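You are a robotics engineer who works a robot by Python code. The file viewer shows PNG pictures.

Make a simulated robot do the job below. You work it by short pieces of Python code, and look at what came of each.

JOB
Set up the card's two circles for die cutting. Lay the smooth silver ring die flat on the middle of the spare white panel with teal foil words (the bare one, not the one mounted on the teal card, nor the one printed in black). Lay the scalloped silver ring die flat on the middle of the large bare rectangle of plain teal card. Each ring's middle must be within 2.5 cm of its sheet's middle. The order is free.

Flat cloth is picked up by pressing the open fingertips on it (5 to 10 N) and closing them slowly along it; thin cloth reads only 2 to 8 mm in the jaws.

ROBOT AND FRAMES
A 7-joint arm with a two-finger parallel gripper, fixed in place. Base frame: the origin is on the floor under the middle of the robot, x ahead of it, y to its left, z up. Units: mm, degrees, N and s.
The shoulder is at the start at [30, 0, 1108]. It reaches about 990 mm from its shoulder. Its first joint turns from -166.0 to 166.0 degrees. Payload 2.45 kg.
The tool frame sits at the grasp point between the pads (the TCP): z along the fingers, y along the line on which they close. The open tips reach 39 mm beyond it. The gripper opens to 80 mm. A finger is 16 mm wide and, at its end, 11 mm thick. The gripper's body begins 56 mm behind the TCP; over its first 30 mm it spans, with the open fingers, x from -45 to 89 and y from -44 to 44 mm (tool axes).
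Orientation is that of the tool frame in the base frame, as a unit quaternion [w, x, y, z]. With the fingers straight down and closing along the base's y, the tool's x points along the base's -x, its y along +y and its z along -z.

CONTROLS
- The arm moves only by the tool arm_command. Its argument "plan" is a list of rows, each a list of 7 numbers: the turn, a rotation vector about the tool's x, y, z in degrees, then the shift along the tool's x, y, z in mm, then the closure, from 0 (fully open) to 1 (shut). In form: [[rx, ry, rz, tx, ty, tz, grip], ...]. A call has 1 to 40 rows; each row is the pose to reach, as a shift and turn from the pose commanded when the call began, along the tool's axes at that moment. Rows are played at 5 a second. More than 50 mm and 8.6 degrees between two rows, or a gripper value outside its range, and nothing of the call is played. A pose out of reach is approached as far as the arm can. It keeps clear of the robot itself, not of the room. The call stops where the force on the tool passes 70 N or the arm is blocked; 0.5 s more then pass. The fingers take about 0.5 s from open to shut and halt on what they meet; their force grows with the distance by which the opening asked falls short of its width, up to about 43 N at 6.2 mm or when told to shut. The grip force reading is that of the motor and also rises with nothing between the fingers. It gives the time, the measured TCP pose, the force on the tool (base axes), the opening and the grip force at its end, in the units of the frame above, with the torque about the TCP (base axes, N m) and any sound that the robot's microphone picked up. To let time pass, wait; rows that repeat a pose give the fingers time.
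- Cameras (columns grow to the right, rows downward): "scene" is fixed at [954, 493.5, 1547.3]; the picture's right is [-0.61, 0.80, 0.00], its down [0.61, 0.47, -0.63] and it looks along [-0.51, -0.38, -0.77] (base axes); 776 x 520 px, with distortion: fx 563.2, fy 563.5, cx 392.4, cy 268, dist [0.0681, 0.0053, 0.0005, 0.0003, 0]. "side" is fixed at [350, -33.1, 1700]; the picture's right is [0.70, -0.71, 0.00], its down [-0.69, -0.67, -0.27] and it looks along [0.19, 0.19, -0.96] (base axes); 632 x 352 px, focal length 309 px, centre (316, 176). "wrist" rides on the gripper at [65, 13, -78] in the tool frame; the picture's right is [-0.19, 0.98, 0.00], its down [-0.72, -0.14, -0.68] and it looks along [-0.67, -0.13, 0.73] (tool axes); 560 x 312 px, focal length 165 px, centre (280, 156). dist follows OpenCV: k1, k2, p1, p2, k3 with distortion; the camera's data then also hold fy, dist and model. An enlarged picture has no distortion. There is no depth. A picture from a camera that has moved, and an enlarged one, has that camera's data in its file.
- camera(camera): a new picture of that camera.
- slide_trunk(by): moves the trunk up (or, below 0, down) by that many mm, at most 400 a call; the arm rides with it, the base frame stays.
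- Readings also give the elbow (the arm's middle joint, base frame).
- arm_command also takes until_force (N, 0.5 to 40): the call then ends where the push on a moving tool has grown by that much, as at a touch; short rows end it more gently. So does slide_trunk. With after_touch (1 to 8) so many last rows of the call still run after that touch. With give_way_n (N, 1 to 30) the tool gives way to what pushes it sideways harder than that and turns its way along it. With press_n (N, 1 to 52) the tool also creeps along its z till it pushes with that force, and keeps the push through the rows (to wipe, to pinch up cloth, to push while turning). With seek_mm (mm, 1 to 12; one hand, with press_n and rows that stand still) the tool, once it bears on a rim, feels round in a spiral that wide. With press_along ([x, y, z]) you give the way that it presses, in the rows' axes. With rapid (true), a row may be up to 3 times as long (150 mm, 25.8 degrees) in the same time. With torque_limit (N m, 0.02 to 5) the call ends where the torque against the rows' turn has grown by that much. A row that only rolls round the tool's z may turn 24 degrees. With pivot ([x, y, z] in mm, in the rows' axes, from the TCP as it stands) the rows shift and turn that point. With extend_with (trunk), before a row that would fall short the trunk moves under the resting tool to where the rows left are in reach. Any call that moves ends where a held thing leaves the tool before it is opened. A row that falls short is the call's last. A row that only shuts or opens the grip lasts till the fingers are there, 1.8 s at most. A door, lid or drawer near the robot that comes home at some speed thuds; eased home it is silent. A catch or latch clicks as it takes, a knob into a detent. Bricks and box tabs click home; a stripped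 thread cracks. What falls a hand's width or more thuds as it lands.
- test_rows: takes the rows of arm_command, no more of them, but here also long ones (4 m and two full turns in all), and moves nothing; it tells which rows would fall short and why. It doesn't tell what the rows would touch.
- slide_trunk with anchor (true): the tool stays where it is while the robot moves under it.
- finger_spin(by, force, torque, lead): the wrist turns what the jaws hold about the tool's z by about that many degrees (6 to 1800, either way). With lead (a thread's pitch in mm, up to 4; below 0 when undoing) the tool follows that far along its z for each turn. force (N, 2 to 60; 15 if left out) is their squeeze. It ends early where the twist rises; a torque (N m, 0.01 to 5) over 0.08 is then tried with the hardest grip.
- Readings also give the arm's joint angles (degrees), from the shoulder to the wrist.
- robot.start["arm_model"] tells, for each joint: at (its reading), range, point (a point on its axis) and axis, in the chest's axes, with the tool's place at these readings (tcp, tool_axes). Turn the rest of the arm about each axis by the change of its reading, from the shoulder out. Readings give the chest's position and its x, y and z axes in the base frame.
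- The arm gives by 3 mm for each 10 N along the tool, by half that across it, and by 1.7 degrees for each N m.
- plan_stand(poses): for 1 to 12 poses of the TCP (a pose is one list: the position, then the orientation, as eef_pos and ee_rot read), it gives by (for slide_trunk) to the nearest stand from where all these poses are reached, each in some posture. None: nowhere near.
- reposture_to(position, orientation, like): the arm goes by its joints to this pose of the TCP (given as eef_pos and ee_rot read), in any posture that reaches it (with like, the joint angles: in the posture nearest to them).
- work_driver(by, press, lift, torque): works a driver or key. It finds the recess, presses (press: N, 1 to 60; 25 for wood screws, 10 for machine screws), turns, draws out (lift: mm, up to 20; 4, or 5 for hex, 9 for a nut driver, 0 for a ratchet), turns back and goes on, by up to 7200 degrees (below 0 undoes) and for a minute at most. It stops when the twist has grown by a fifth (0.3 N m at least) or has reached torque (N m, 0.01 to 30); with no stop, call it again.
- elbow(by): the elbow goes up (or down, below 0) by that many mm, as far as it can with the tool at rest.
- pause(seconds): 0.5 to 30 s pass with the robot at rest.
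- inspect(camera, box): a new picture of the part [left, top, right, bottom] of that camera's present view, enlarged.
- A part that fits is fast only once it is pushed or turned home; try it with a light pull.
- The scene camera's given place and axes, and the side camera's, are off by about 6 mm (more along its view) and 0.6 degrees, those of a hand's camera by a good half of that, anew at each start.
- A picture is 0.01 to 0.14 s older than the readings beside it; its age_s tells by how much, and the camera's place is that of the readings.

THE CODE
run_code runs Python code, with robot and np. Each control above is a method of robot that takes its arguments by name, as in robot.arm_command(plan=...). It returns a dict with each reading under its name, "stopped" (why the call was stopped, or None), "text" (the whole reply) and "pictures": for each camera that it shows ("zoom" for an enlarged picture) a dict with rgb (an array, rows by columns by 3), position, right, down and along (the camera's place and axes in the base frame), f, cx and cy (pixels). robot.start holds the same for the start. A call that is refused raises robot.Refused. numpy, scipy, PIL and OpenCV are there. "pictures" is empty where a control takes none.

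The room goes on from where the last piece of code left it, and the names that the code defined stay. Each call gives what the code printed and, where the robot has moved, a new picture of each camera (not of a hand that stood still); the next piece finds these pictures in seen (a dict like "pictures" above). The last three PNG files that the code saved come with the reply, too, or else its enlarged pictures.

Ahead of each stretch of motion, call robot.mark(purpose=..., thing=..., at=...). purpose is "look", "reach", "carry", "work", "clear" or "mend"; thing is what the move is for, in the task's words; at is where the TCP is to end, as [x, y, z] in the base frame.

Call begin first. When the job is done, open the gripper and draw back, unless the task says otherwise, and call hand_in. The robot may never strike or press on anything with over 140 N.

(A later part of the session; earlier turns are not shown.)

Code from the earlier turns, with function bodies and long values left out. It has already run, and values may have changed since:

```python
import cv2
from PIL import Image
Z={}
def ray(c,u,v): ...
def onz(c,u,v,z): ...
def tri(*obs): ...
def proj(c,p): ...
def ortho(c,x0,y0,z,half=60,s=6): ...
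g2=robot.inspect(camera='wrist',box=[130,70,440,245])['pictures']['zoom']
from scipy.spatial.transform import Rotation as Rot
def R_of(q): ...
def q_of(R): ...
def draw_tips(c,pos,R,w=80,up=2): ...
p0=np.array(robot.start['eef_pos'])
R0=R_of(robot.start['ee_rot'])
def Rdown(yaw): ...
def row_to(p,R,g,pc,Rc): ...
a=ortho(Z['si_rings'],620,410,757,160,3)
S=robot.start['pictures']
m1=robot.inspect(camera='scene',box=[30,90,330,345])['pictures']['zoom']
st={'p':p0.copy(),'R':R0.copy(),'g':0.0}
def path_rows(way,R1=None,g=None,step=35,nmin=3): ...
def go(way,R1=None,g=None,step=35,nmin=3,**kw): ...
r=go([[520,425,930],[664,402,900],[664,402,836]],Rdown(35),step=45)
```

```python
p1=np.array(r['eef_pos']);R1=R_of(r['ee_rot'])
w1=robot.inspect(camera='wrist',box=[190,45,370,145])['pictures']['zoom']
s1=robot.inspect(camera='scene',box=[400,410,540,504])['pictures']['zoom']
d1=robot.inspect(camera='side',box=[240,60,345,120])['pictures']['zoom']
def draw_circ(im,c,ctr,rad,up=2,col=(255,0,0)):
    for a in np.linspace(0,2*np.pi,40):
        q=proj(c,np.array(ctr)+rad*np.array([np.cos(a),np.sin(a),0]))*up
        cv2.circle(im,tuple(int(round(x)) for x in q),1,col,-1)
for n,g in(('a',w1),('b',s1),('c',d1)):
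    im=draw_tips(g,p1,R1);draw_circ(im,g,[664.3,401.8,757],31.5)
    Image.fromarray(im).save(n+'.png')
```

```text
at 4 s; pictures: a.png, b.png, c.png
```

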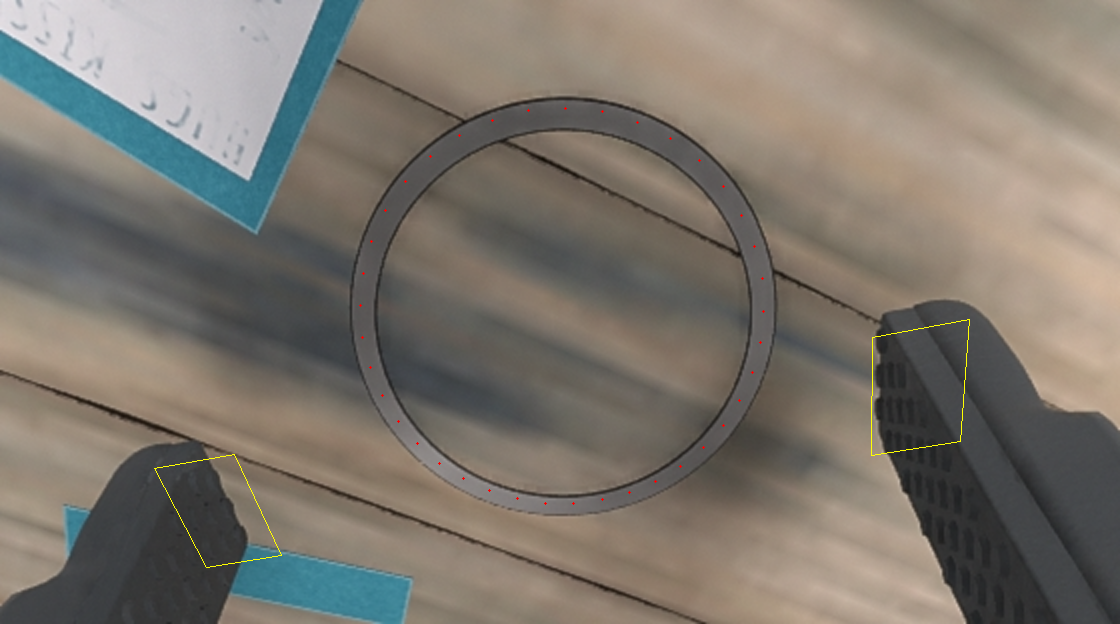

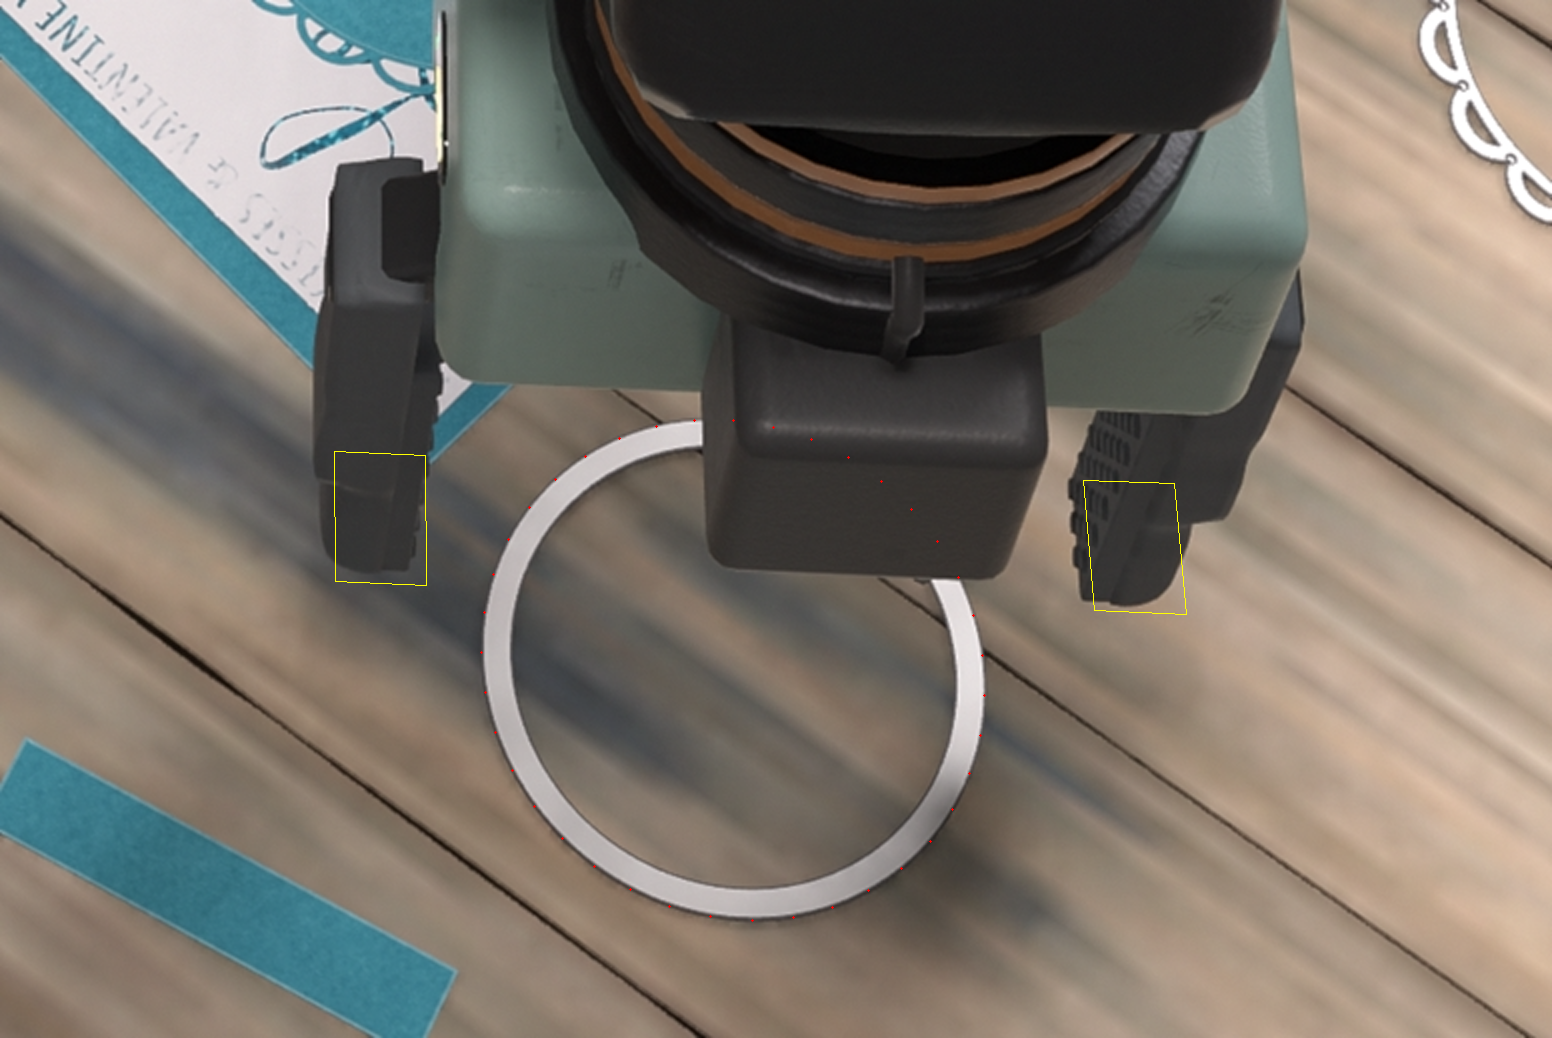

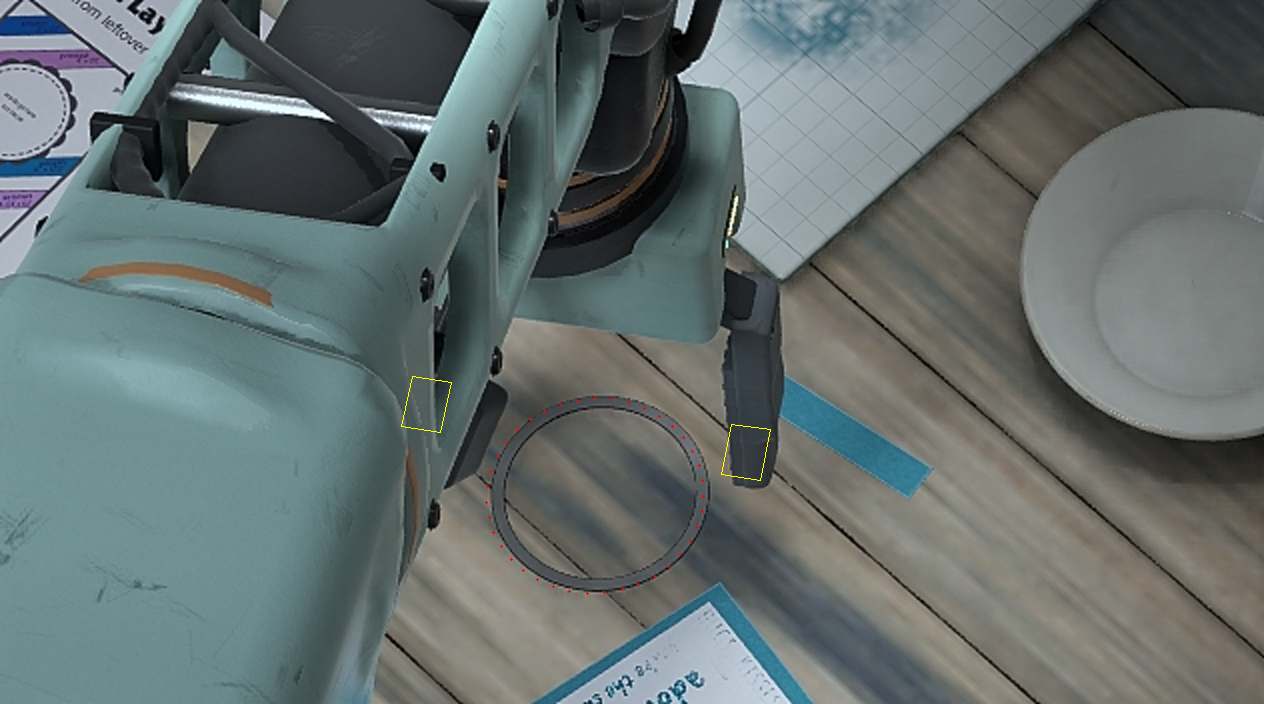

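```python
pc,Rc=st['p'],st['R']
zs=[830,824,818,813,809,806,804,802,800,798.5,797,795.5,794,792.5,791,789.5,788,786.5,785]
rows=[]
for i,z in enumerate(zs):
    u=min(1,(i+1)/4)
    rows.append([float(x) for x in row_to([664+0.6*u,402+3.2*u,z],Rc,0,pc,Rc)])
r=robot.arm_command(plan=rows,until_force=3)
print(r['text'])
w2=robot.inspect(camera='wrist',box=[190,65,370,165])['pictures']['zoom']
s2=robot.inspect(camera='scene',box=[400,410,540,504])['pictures']['zoom']
d2=robot.inspect(camera='side',box=[240,60,345,120])['pictures']['zoom']
p2=np.array(r['eef_pos']);R2=R_of(r['ee_rot'])
for n,g in(('a',w2),('b',s2),('c',d2)):
    Image.fromarray(draw_tips(g,p2,R2)).save(n+'.png')
```

```text
time_s: 7.0
eef_pos: [664.7, 403.2, 799.0]
ee_rot: [-0.001, -0.301, 0.954, 0.0]
ft_force: [-1.3, -0.6, 2.2]
torque: [-0.08, -0.03, -0.05]
grip_width: 79.6
gripper_force: 0.1
joint angles: [-29.8, 78.7, 8.1, 40.5, -9.1, 61.4, 0.8]
elbow: [380.6, 206.2, 1147.1]
joints allow a turn about the tool's z of: [190.0, -180.0]
trunk travel left (down, up): [-136.0, 404.0]
chest position: [-0.7, 0.8, 1107.4]
chest axes: [[1.0, -0.0002, -0.0002], [0.0002, 1.0, -0.0001], [0.0002, 0.0001, 1.0]]
stopped in row 13: the force on the tool changed by as much as was asked; the commanded pose now lies on the row's line, as far along as the tool got
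at 7 s; pictures: scene, wrist, side, a.png, b.png, c.png
```

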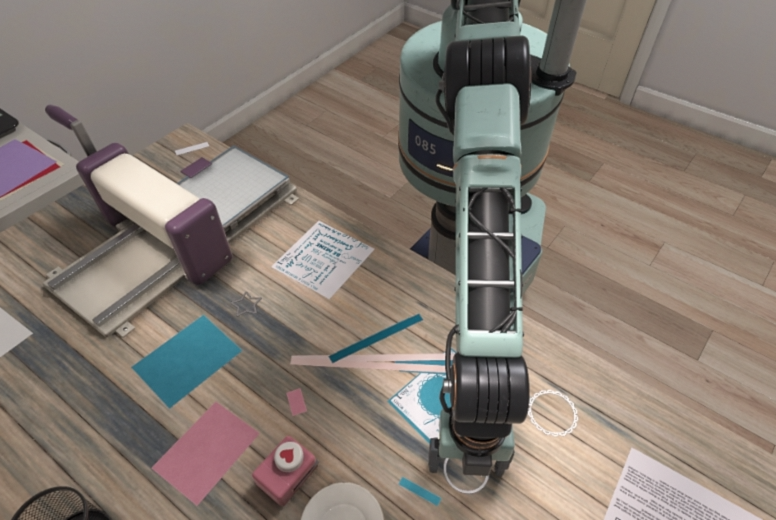

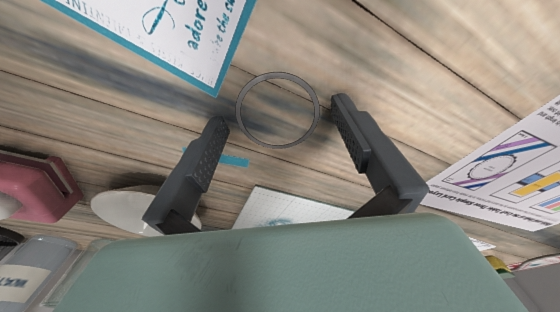

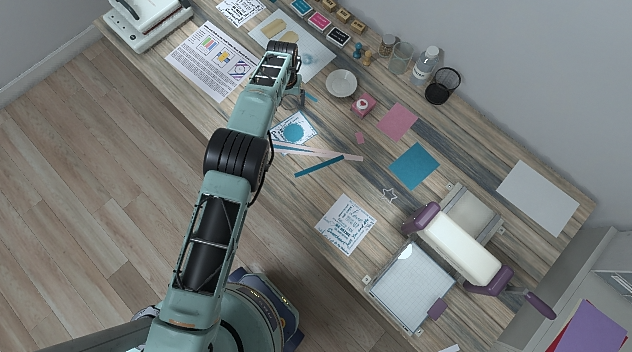

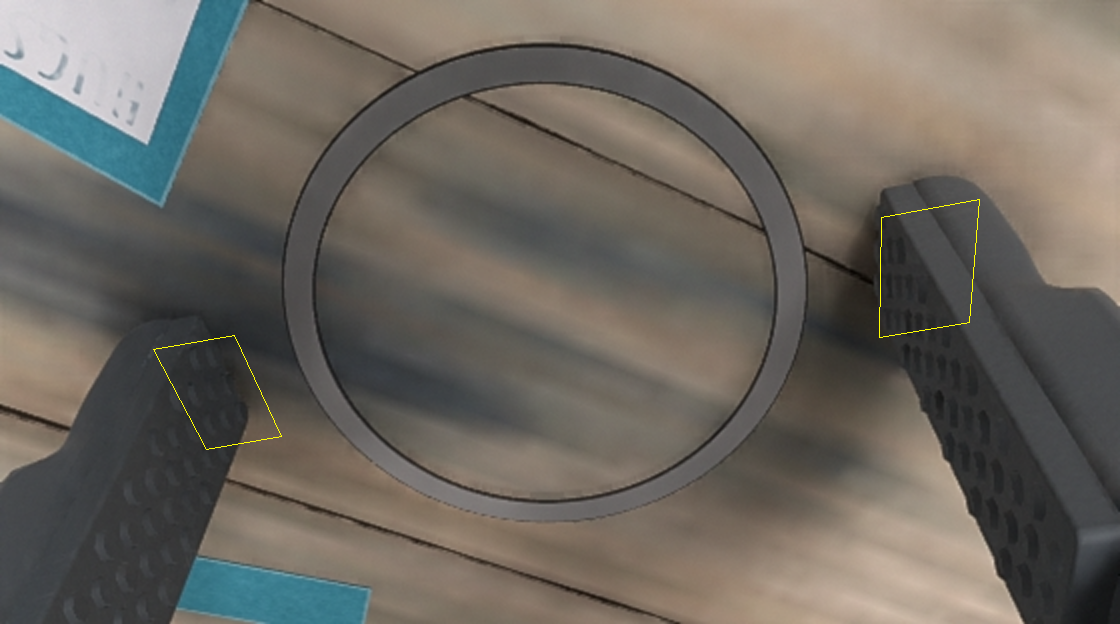

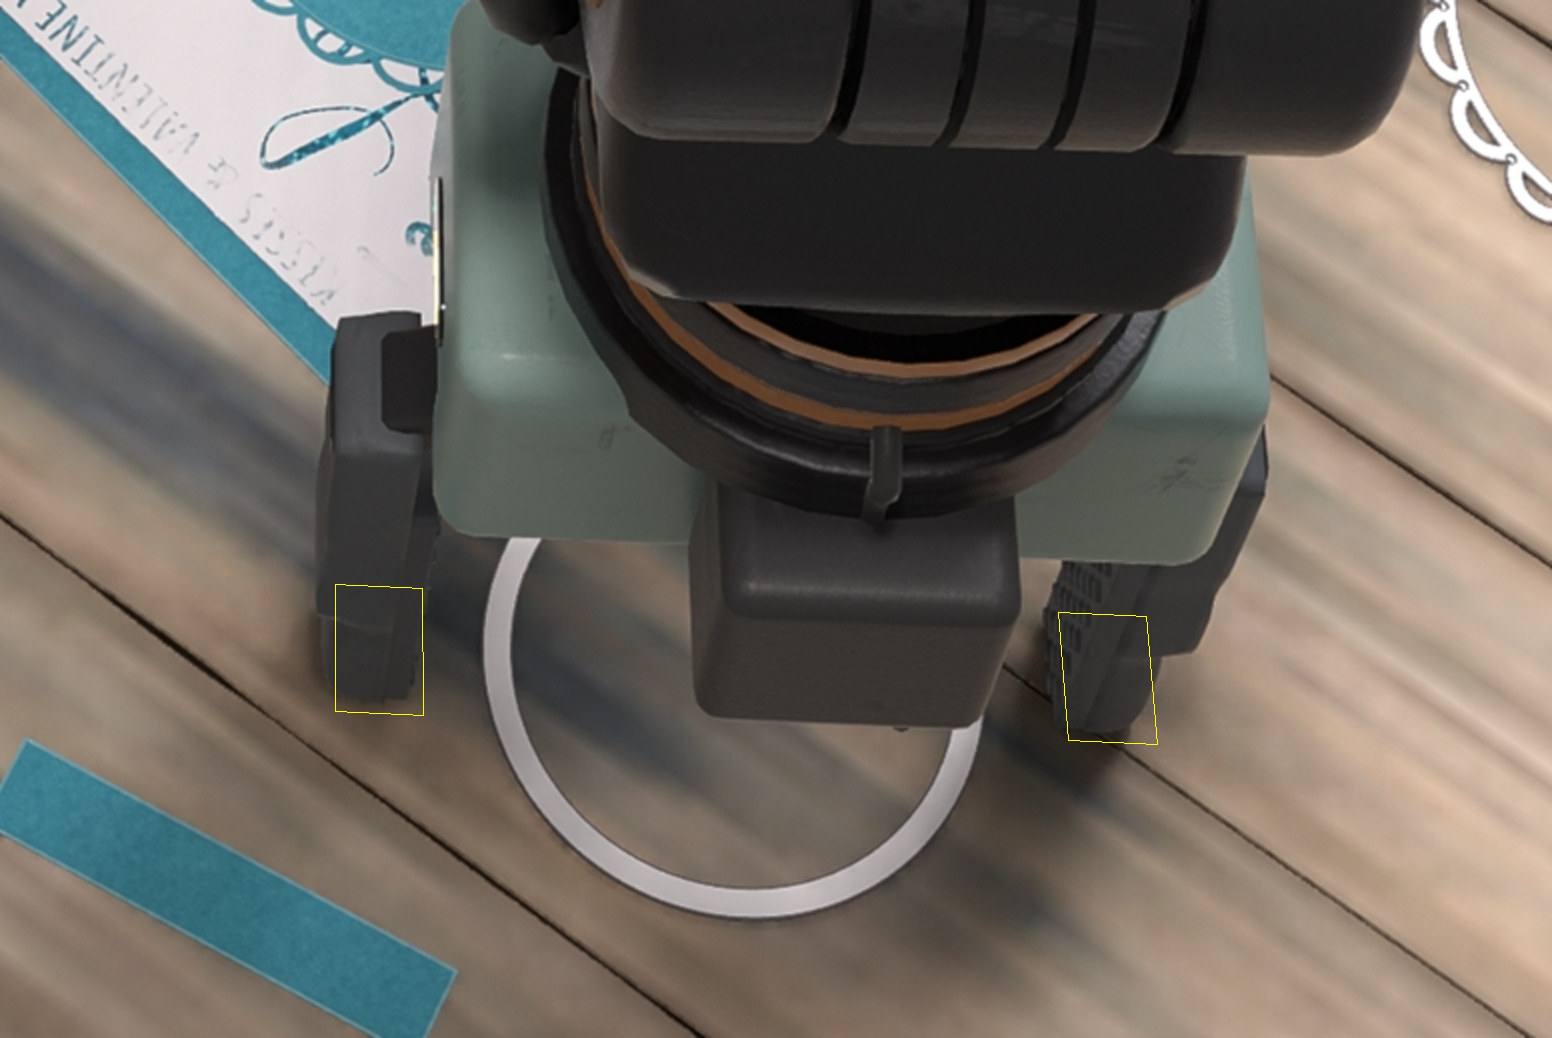

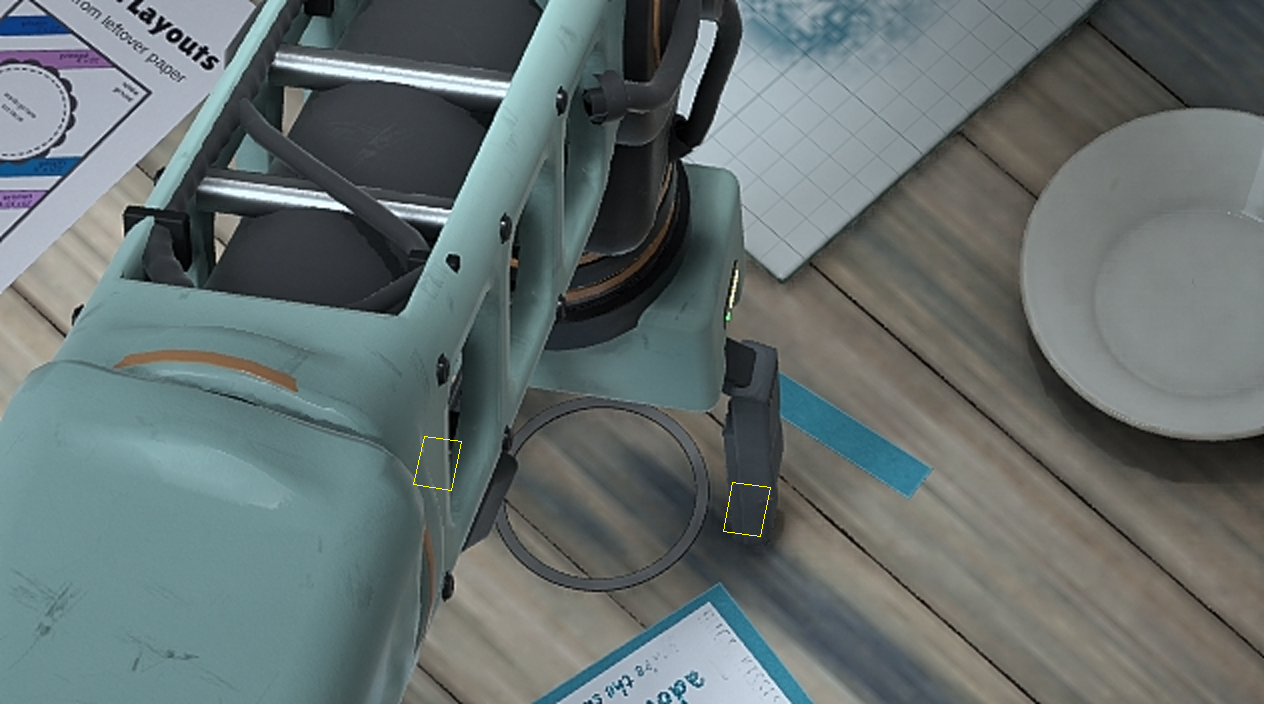

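```python
def G(w): return float(1-w/80)
rows=[[0,0,0,0,0,0,G(w)] for w in (76,72,68,64,60,60,60)]
r=robot.arm_command(plan=rows,press_n=4)
print(r['text'])
w3=robot.inspect(camera='wrist',box=[190,65,370,165])['pictures']['zoom']
s3=robot.inspect(camera='scene',box=[400,410,540,504])['pictures']['zoom']
```

```text
time_s: 9.2
eef_pos: [664.2, 405.1, 793.9]
ee_rot: [0.0, -0.301, 0.954, 0.0]
ft_force: [0.3, -1.2, 7.1]
mean force: [-0.09, -0.09, 1.72]
torque: [0.01, 0.02, -0.01]
grip_width: 59.5
gripper_force: 0.1
joint angles: [-29.9, 79.3, 8.1, 40.1, -9.1, 61.0, 0.8]
elbow: [378.4, 211.5, 1145.2]
joints allow a turn about the tool's z of: [180.0, -180.0]
trunk travel left (down, up): [-136.0, 404.0]
chest position: [-0.9, 0.6, 1107.5]
chest axes: [[1.0, -0.0002, 0.0001], [0.0002, 1.0, 0.0001], [-0.0001, -0.0001, 1.0]]
at 9 s; pictures: scene, wrist, side, 043_zoom.png, 044_zoom.png
```

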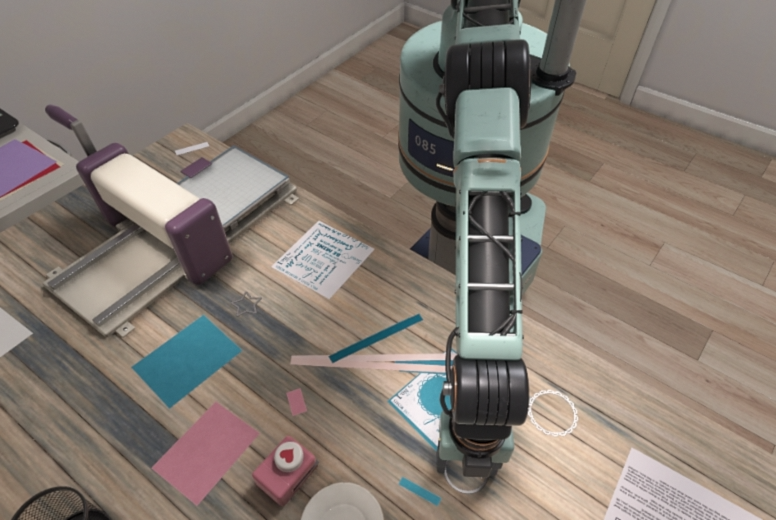

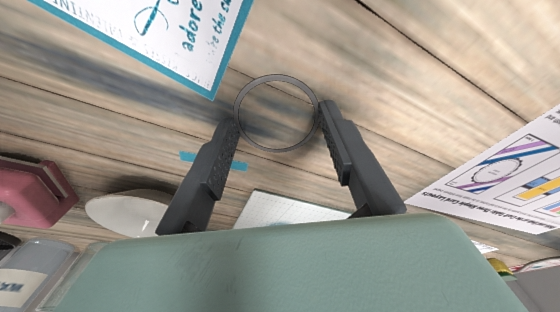

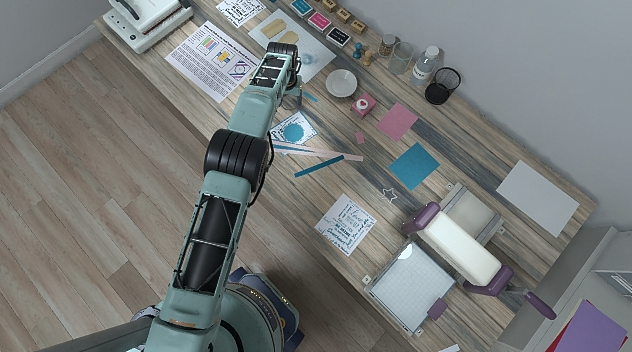

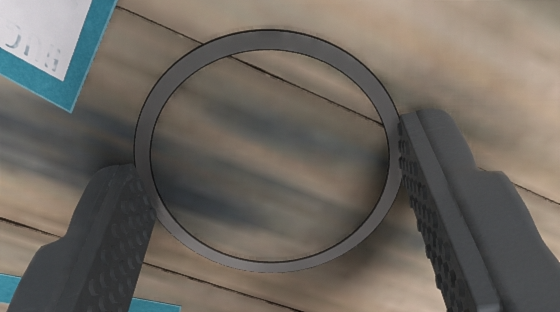

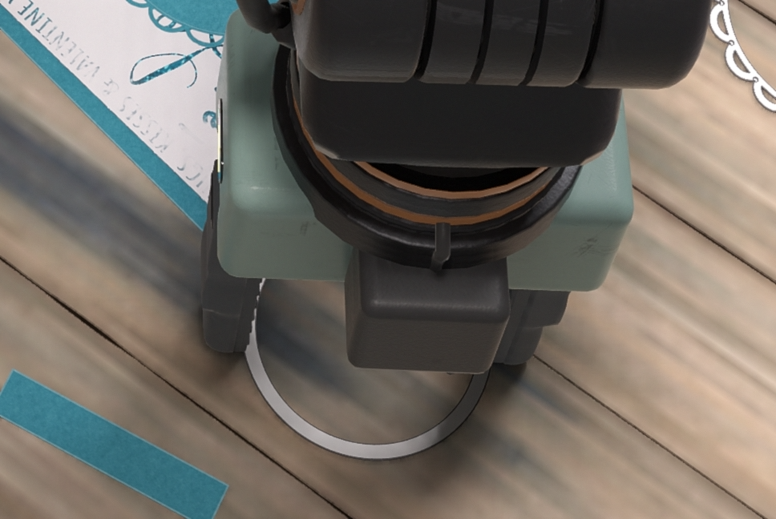

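```python
p3=np.array(r['eef_pos']);R3=R_of(r['ee_rot'])
g2b=robot.inspect(camera='wrist',box=[130,70,440,245])['pictures']['zoom']
Image.fromarray(cv2.resize(np.vstack([g2['rgb'],g2b['rgb']]),None,fx=2,fy=2,interpolation=cv2.INTER_CUBIC)).save('a.png')
wl=robot.inspect(camera='wrist',box=[195,100,288,152])['pictures']['zoom']
wr=robot.inspect(camera='wrist',box=[275,82,368,134])['pictures']['zoom']
def gam(im,g=0.6): return (255*(im/255.)**g).astype(np.uint8)
Image.fromarray(gam(cv2.resize(np.vstack([wl['rgb'],wr['rgb']]),None,fx=2,fy=2,interpolation=cv2.INTER_CUBIC))).save('b.png')
Image.fromarray(gam(cv2.resize(np.vstack([w2['rgb'],w3['rgb']]),None,fx=2,fy=2,interpolation=cv2.INTER_CUBIC))).save('c.png')
```

```text
at 9 s; pictures: a.png, b.png, c.png
```

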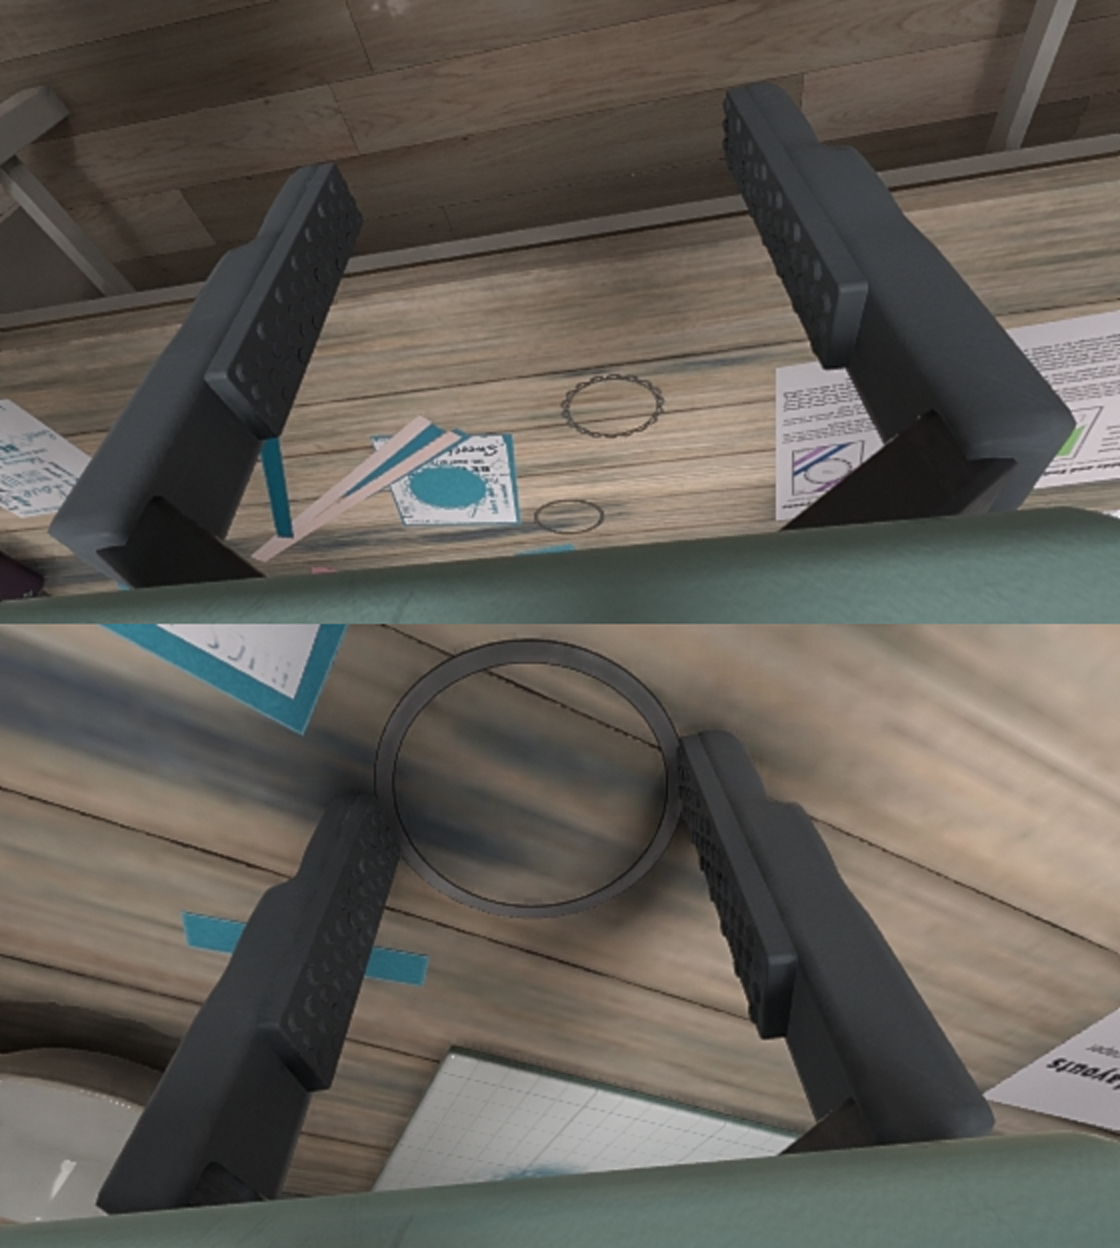

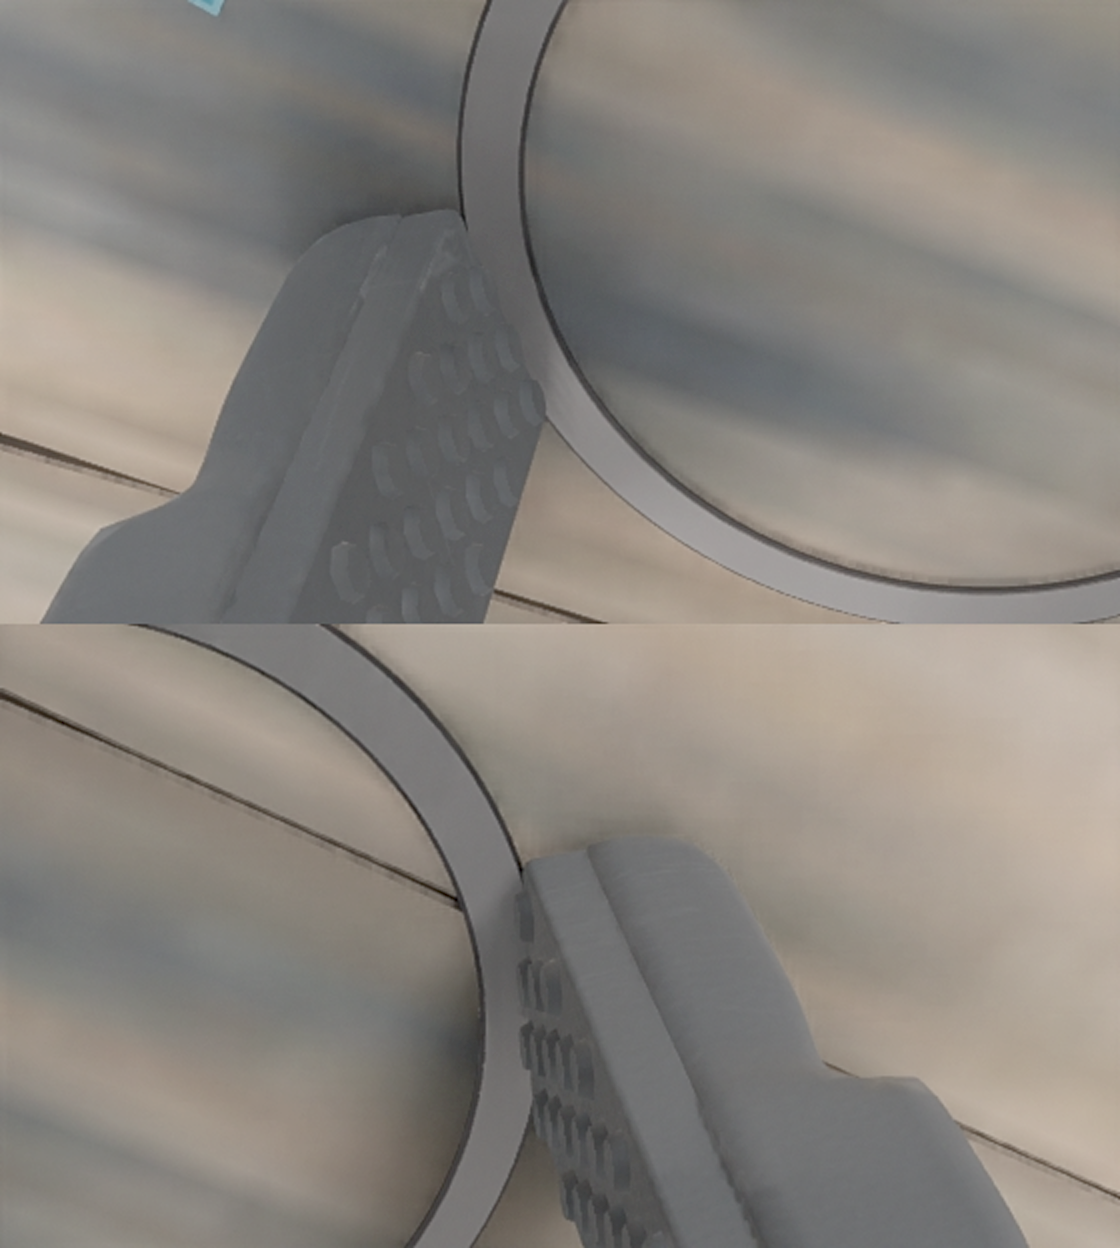

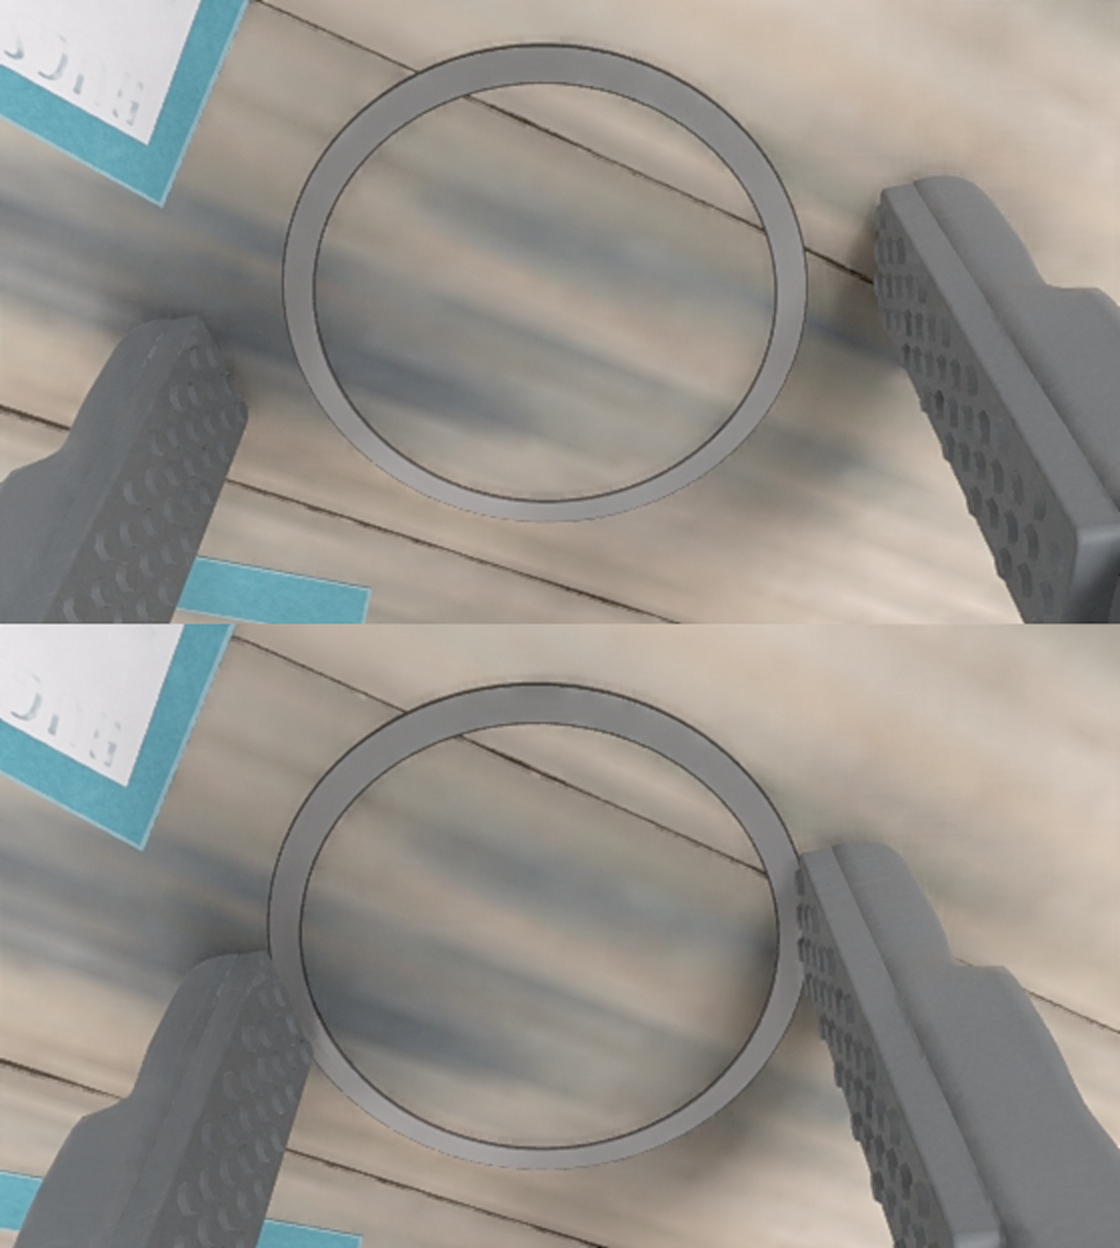

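```python
from scipy.optimize import least_squares
from scipy.ndimage import map_coordinates,gaussian_filter
def tool_ray(c,p,R,u,v):
    o,d=ray(c,u,v);return R.T@(o-p),R.T@d
op={'Rtop':(836,286),'Ltop':(226,373),'Rtip':(726,92),'Ltip':(333,163)}
cl={'Rtop':(768,334),'Ltop':(280,400),'Rtip':(679,114),'Ltip':(376,171)}
for k in op:
    o,d=tool_ray(g2,p0,R0,op[k][0]/2,op[k][1]/2);a=o+d*(8-o[0])/d[0]
    o2,d=tool_ray(g2b,p3,R3,cl[k][0]/2,cl[k][1]/2);b=o+d*(8-o[0])/d[0]
    print(k,a,b,b-a,o,o2)
# ring outline points in wrist zooms: darkest line near the guessed ellipse
def edge_pts(c,e,skip=()):
    g=gaussian_filter(c['rgb'].astype(float).mean(2),0.7);out=[]
    for a in range(0,360,6):
        if any(l<=a<=h for l,h in skip): continue
        t=np.arange(-4,4.01,.1);ca,sa=np.cos(np.radians(a)),np.sin(np.radians(a))
        u=e[0]+(e[2]+t)*ca;v=e[1]+(e[3]+t)*sa
        i=np.argmin(map_coordinates(g,[v-.5,u-.5],order=1))
        if 2<i<len(t)-3: out.append((u[i],v[i]))
    return np.array(out)
E1=edge_pts(w1,(281.5,153,106,104.5));E2=edge_pts(w2,(272.5,141,131,119.5));E3=edge_pts(w3,(270,151,135.5,121.5),((0,25),(335,360),(145,180)))
for c,E,p in((w1,E1,p1),(w2,E2,p2),(w3,E3,p3)):
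    def res(x): return [np.linalg.norm(onz(c,u,v,x[2])[:2]-x[:2])-31.4 for u,v in E]
    s=least_squares(res,[664,402,760],loss='soft_l1',f_scale=.1);print(len(E),s.x,np.std(s.fun),p)
```

```text
Rtop [  8.   41.3 -17.9] [  8.   30.4 -24.8] [  0.  -10.9  -6.9] [ 66.6  12.5 -77.6] [ 66.8  12.2 -75.5]
Ltop [  8.  -48.7 -18.4] [  8.  -37.5 -25.1] [ 0.  11.2 -6.7] [ 66.6  12.5 -77.6] [ 66.8  12.2 -75.5]
Rtip [ 8.  40.9 45.1] [ 8.  29.9 39.3] [  0.  -11.   -5.8] [ 66.6  12.5 -77.6] [ 66.8  12.2 -75.5]
Ltip [  8. -49.  46.] [  8.  -36.9  38.7] [ 0.  12.1 -7.3] [ 66.6  12.5 -77.6] [ 66.8  12.2 -75.5]
60 [661.4 400.8 765.6] 0.09791210781985532 [663.8 400.1 836. ]
59 [661.8 400.5 763.7] 0.09437329464660621 [664.7 403.2 799. ]
42 [661.2 400.1 763.7] 0.10023447397749527 [664.2 405.1 793.9]
at 9 s; pictures: none, as the robot has not moved
```

```python
np.set_printoptions(precision=2,suppress=True)
for c,p,R in((g2,p0,R0),(w1,p1,R1),(w2,p2,R2),(w3,p3,R3),(g2b,p3,R3)):
    print(c['position'],R.T@(c['position']-p),R.T@c['along'],c['age_s'])
rr=robot.camera(camera='wrist');print(rr.keys(),rr['text'])
print(r['pictures'].keys())
for k,v in r['pictures'].items(): print(k,v['position'])
```

```text
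[ 166.8  475.  1022.2] [ 66.6  12.5 -77.6] [-0.67 -0.13  0.73] 0.023
[602.1 373.8 913.9] [ 65.72  14.07 -77.78] [-0.67 -0.13  0.73] 0.036
[603.5 376.6 875. ] [ 65.53  13.38 -75.87] [-0.67 -0.13  0.73] 0.035
[602.5 376.8 869.4] [ 66.77  12.23 -75.5 ] [-0.67 -0.13  0.73] 0.049
[602.5 376.8 869.4] [ 66.77  12.23 -75.5 ] [-0.67 -0.13  0.73] 0.049
dict_keys(['stopped', 'text', 'taken', 'pictures']) taken
dict_keys([])
at 9 s; pictures: none, as the robot has not moved
```

```python
robot.mark(purpose='mend',thing='smooth silver ring die',at=[664,404,794])
r=robot.arm_command(plan=[[0,0,0,0,0,-4,G(60)],[0,0,0,0,0,-4.5,G(68)]])
print(r['text'])
r=robot.arm_command(plan=[[0,0,0,0,0,0,G(68)]]*5,press_n=8)
print(r['text'])
w4=robot.inspect(camera='wrist',box=[190,65,370,165])['pictures']['zoom'];print(w4['position'])
Image.fromarray(gam(cv2.resize(w4['rgb'],None,fx=2,fy=2,interpolation=cv2.INTER_CUBIC))).save('a.png')
```

```text
time_s: 10.0
eef_pos: [664.7, 404.1, 795.7]
ee_rot: [0.001, -0.3, 0.954, -0.001]
ft_force: [-1.7, 0.0, 3.1]
torque: [-0.09, -0.04, -0.03]
grip_width: 67.0
gripper_force: 0.0
joint angles: [-29.9, 78.8, 8.0, 40.7, -9.1, 60.8, 0.9]
elbow: [380.2, 208.3, 1150.3]
joints allow a turn about the tool's z of: [190.0, -180.0]
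trunk travel left (down, up): [-136.0, 404.0]
chest position: [-0.8, 0.8, 1107.4]
chest axes: [[1.0, -0.0002, 0.0], [0.0002, 1.0, -0.0001], [0.0, 0.0001, 1.0]]
time_s: 11.3
eef_pos: [665.1, 403.9, 795.2]
ee_rot: [0.003, -0.301, 0.953, -0.003]
ft_force: [-0.3, 0.7, 7.4]
mean force: [-1.55, -0.07, 6.45]
torque: [-0.15, -0.13, -0.01]
grip_width: 66.9
gripper_force: 0.0
joint angles: [-30.0, 78.9, 7.8, 40.7, -9.2, 60.6, 1.1]
elbow: [380.2, 208.3, 1150.3]
joints allow a turn about the tool's z of: [180.0, -180.0]
trunk travel left (down, up): [-136.0, 404.0]
chest position: [-1.0, 0.7, 1107.5]
chest axes: [[1.0, -0.0002, 0.0001], [0.0002, 1.0, 0.0001], [-0.0001, -0.0001, 1.0]]
[601.8 377.3 871.6]
at 11 s; pictures: scene, wrist, side, a.png
```

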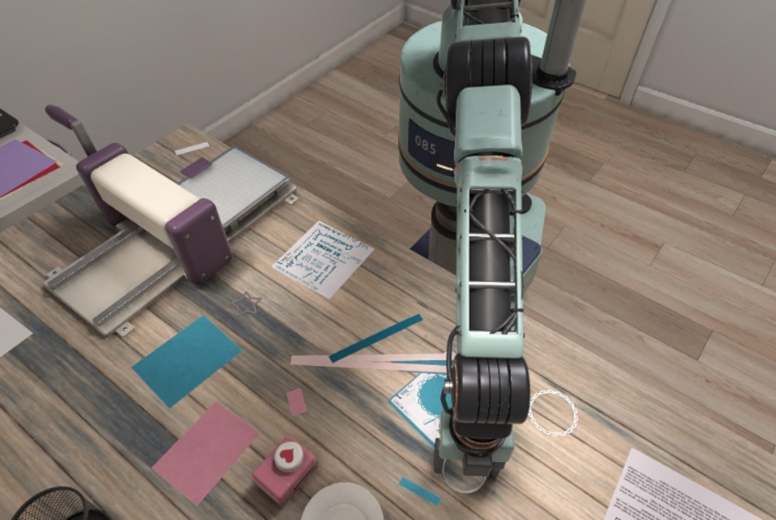

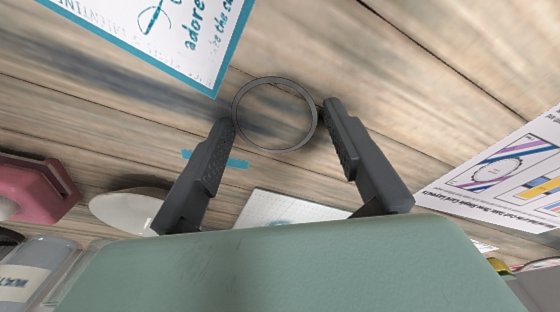

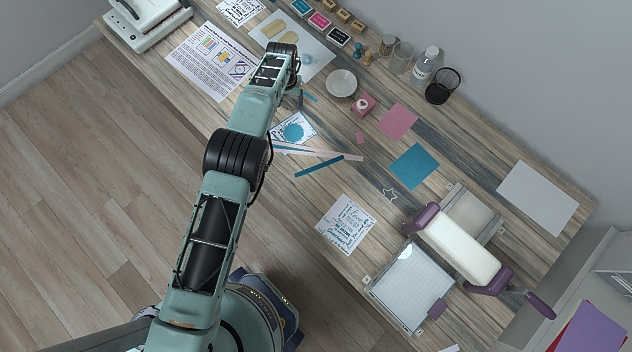

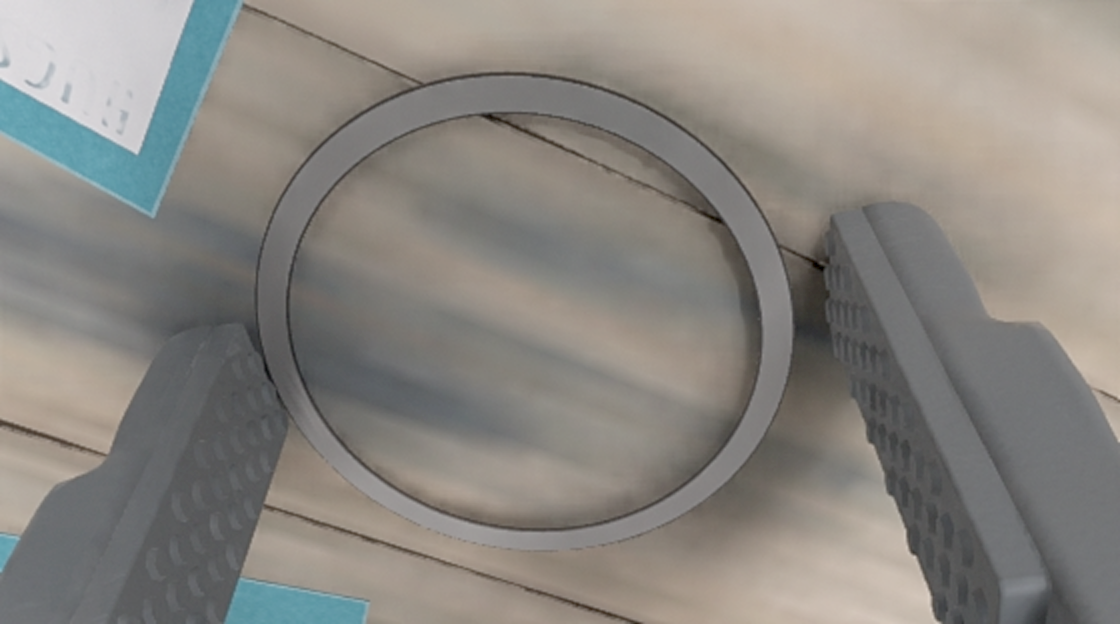

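```python
s4=robot.inspect(camera='scene',box=[400,420,530,506])['pictures']['zoom']
d4=robot.inspect(camera='side',box=[240,70,345,130])['pictures']['zoom']
wl=robot.inspect(camera='wrist',box=[195,100,288,152])['pictures']['zoom']
wr=robot.inspect(camera='wrist',box=[275,82,368,134])['pictures']['zoom']
def big(im,g=0.7): return Image.fromarray(gam(cv2.resize(im,None,fx=2,fy=2,interpolation=cv2.INTER_CUBIC),g))
big(np.vstack([wl['rgb'],wr['rgb']])).save('a.png');big(s4['rgb']).save('b.png');big(d4['rgb']).save('c.png')
```

```text
at 12 s; pictures: a.png, b.png, c.png
```

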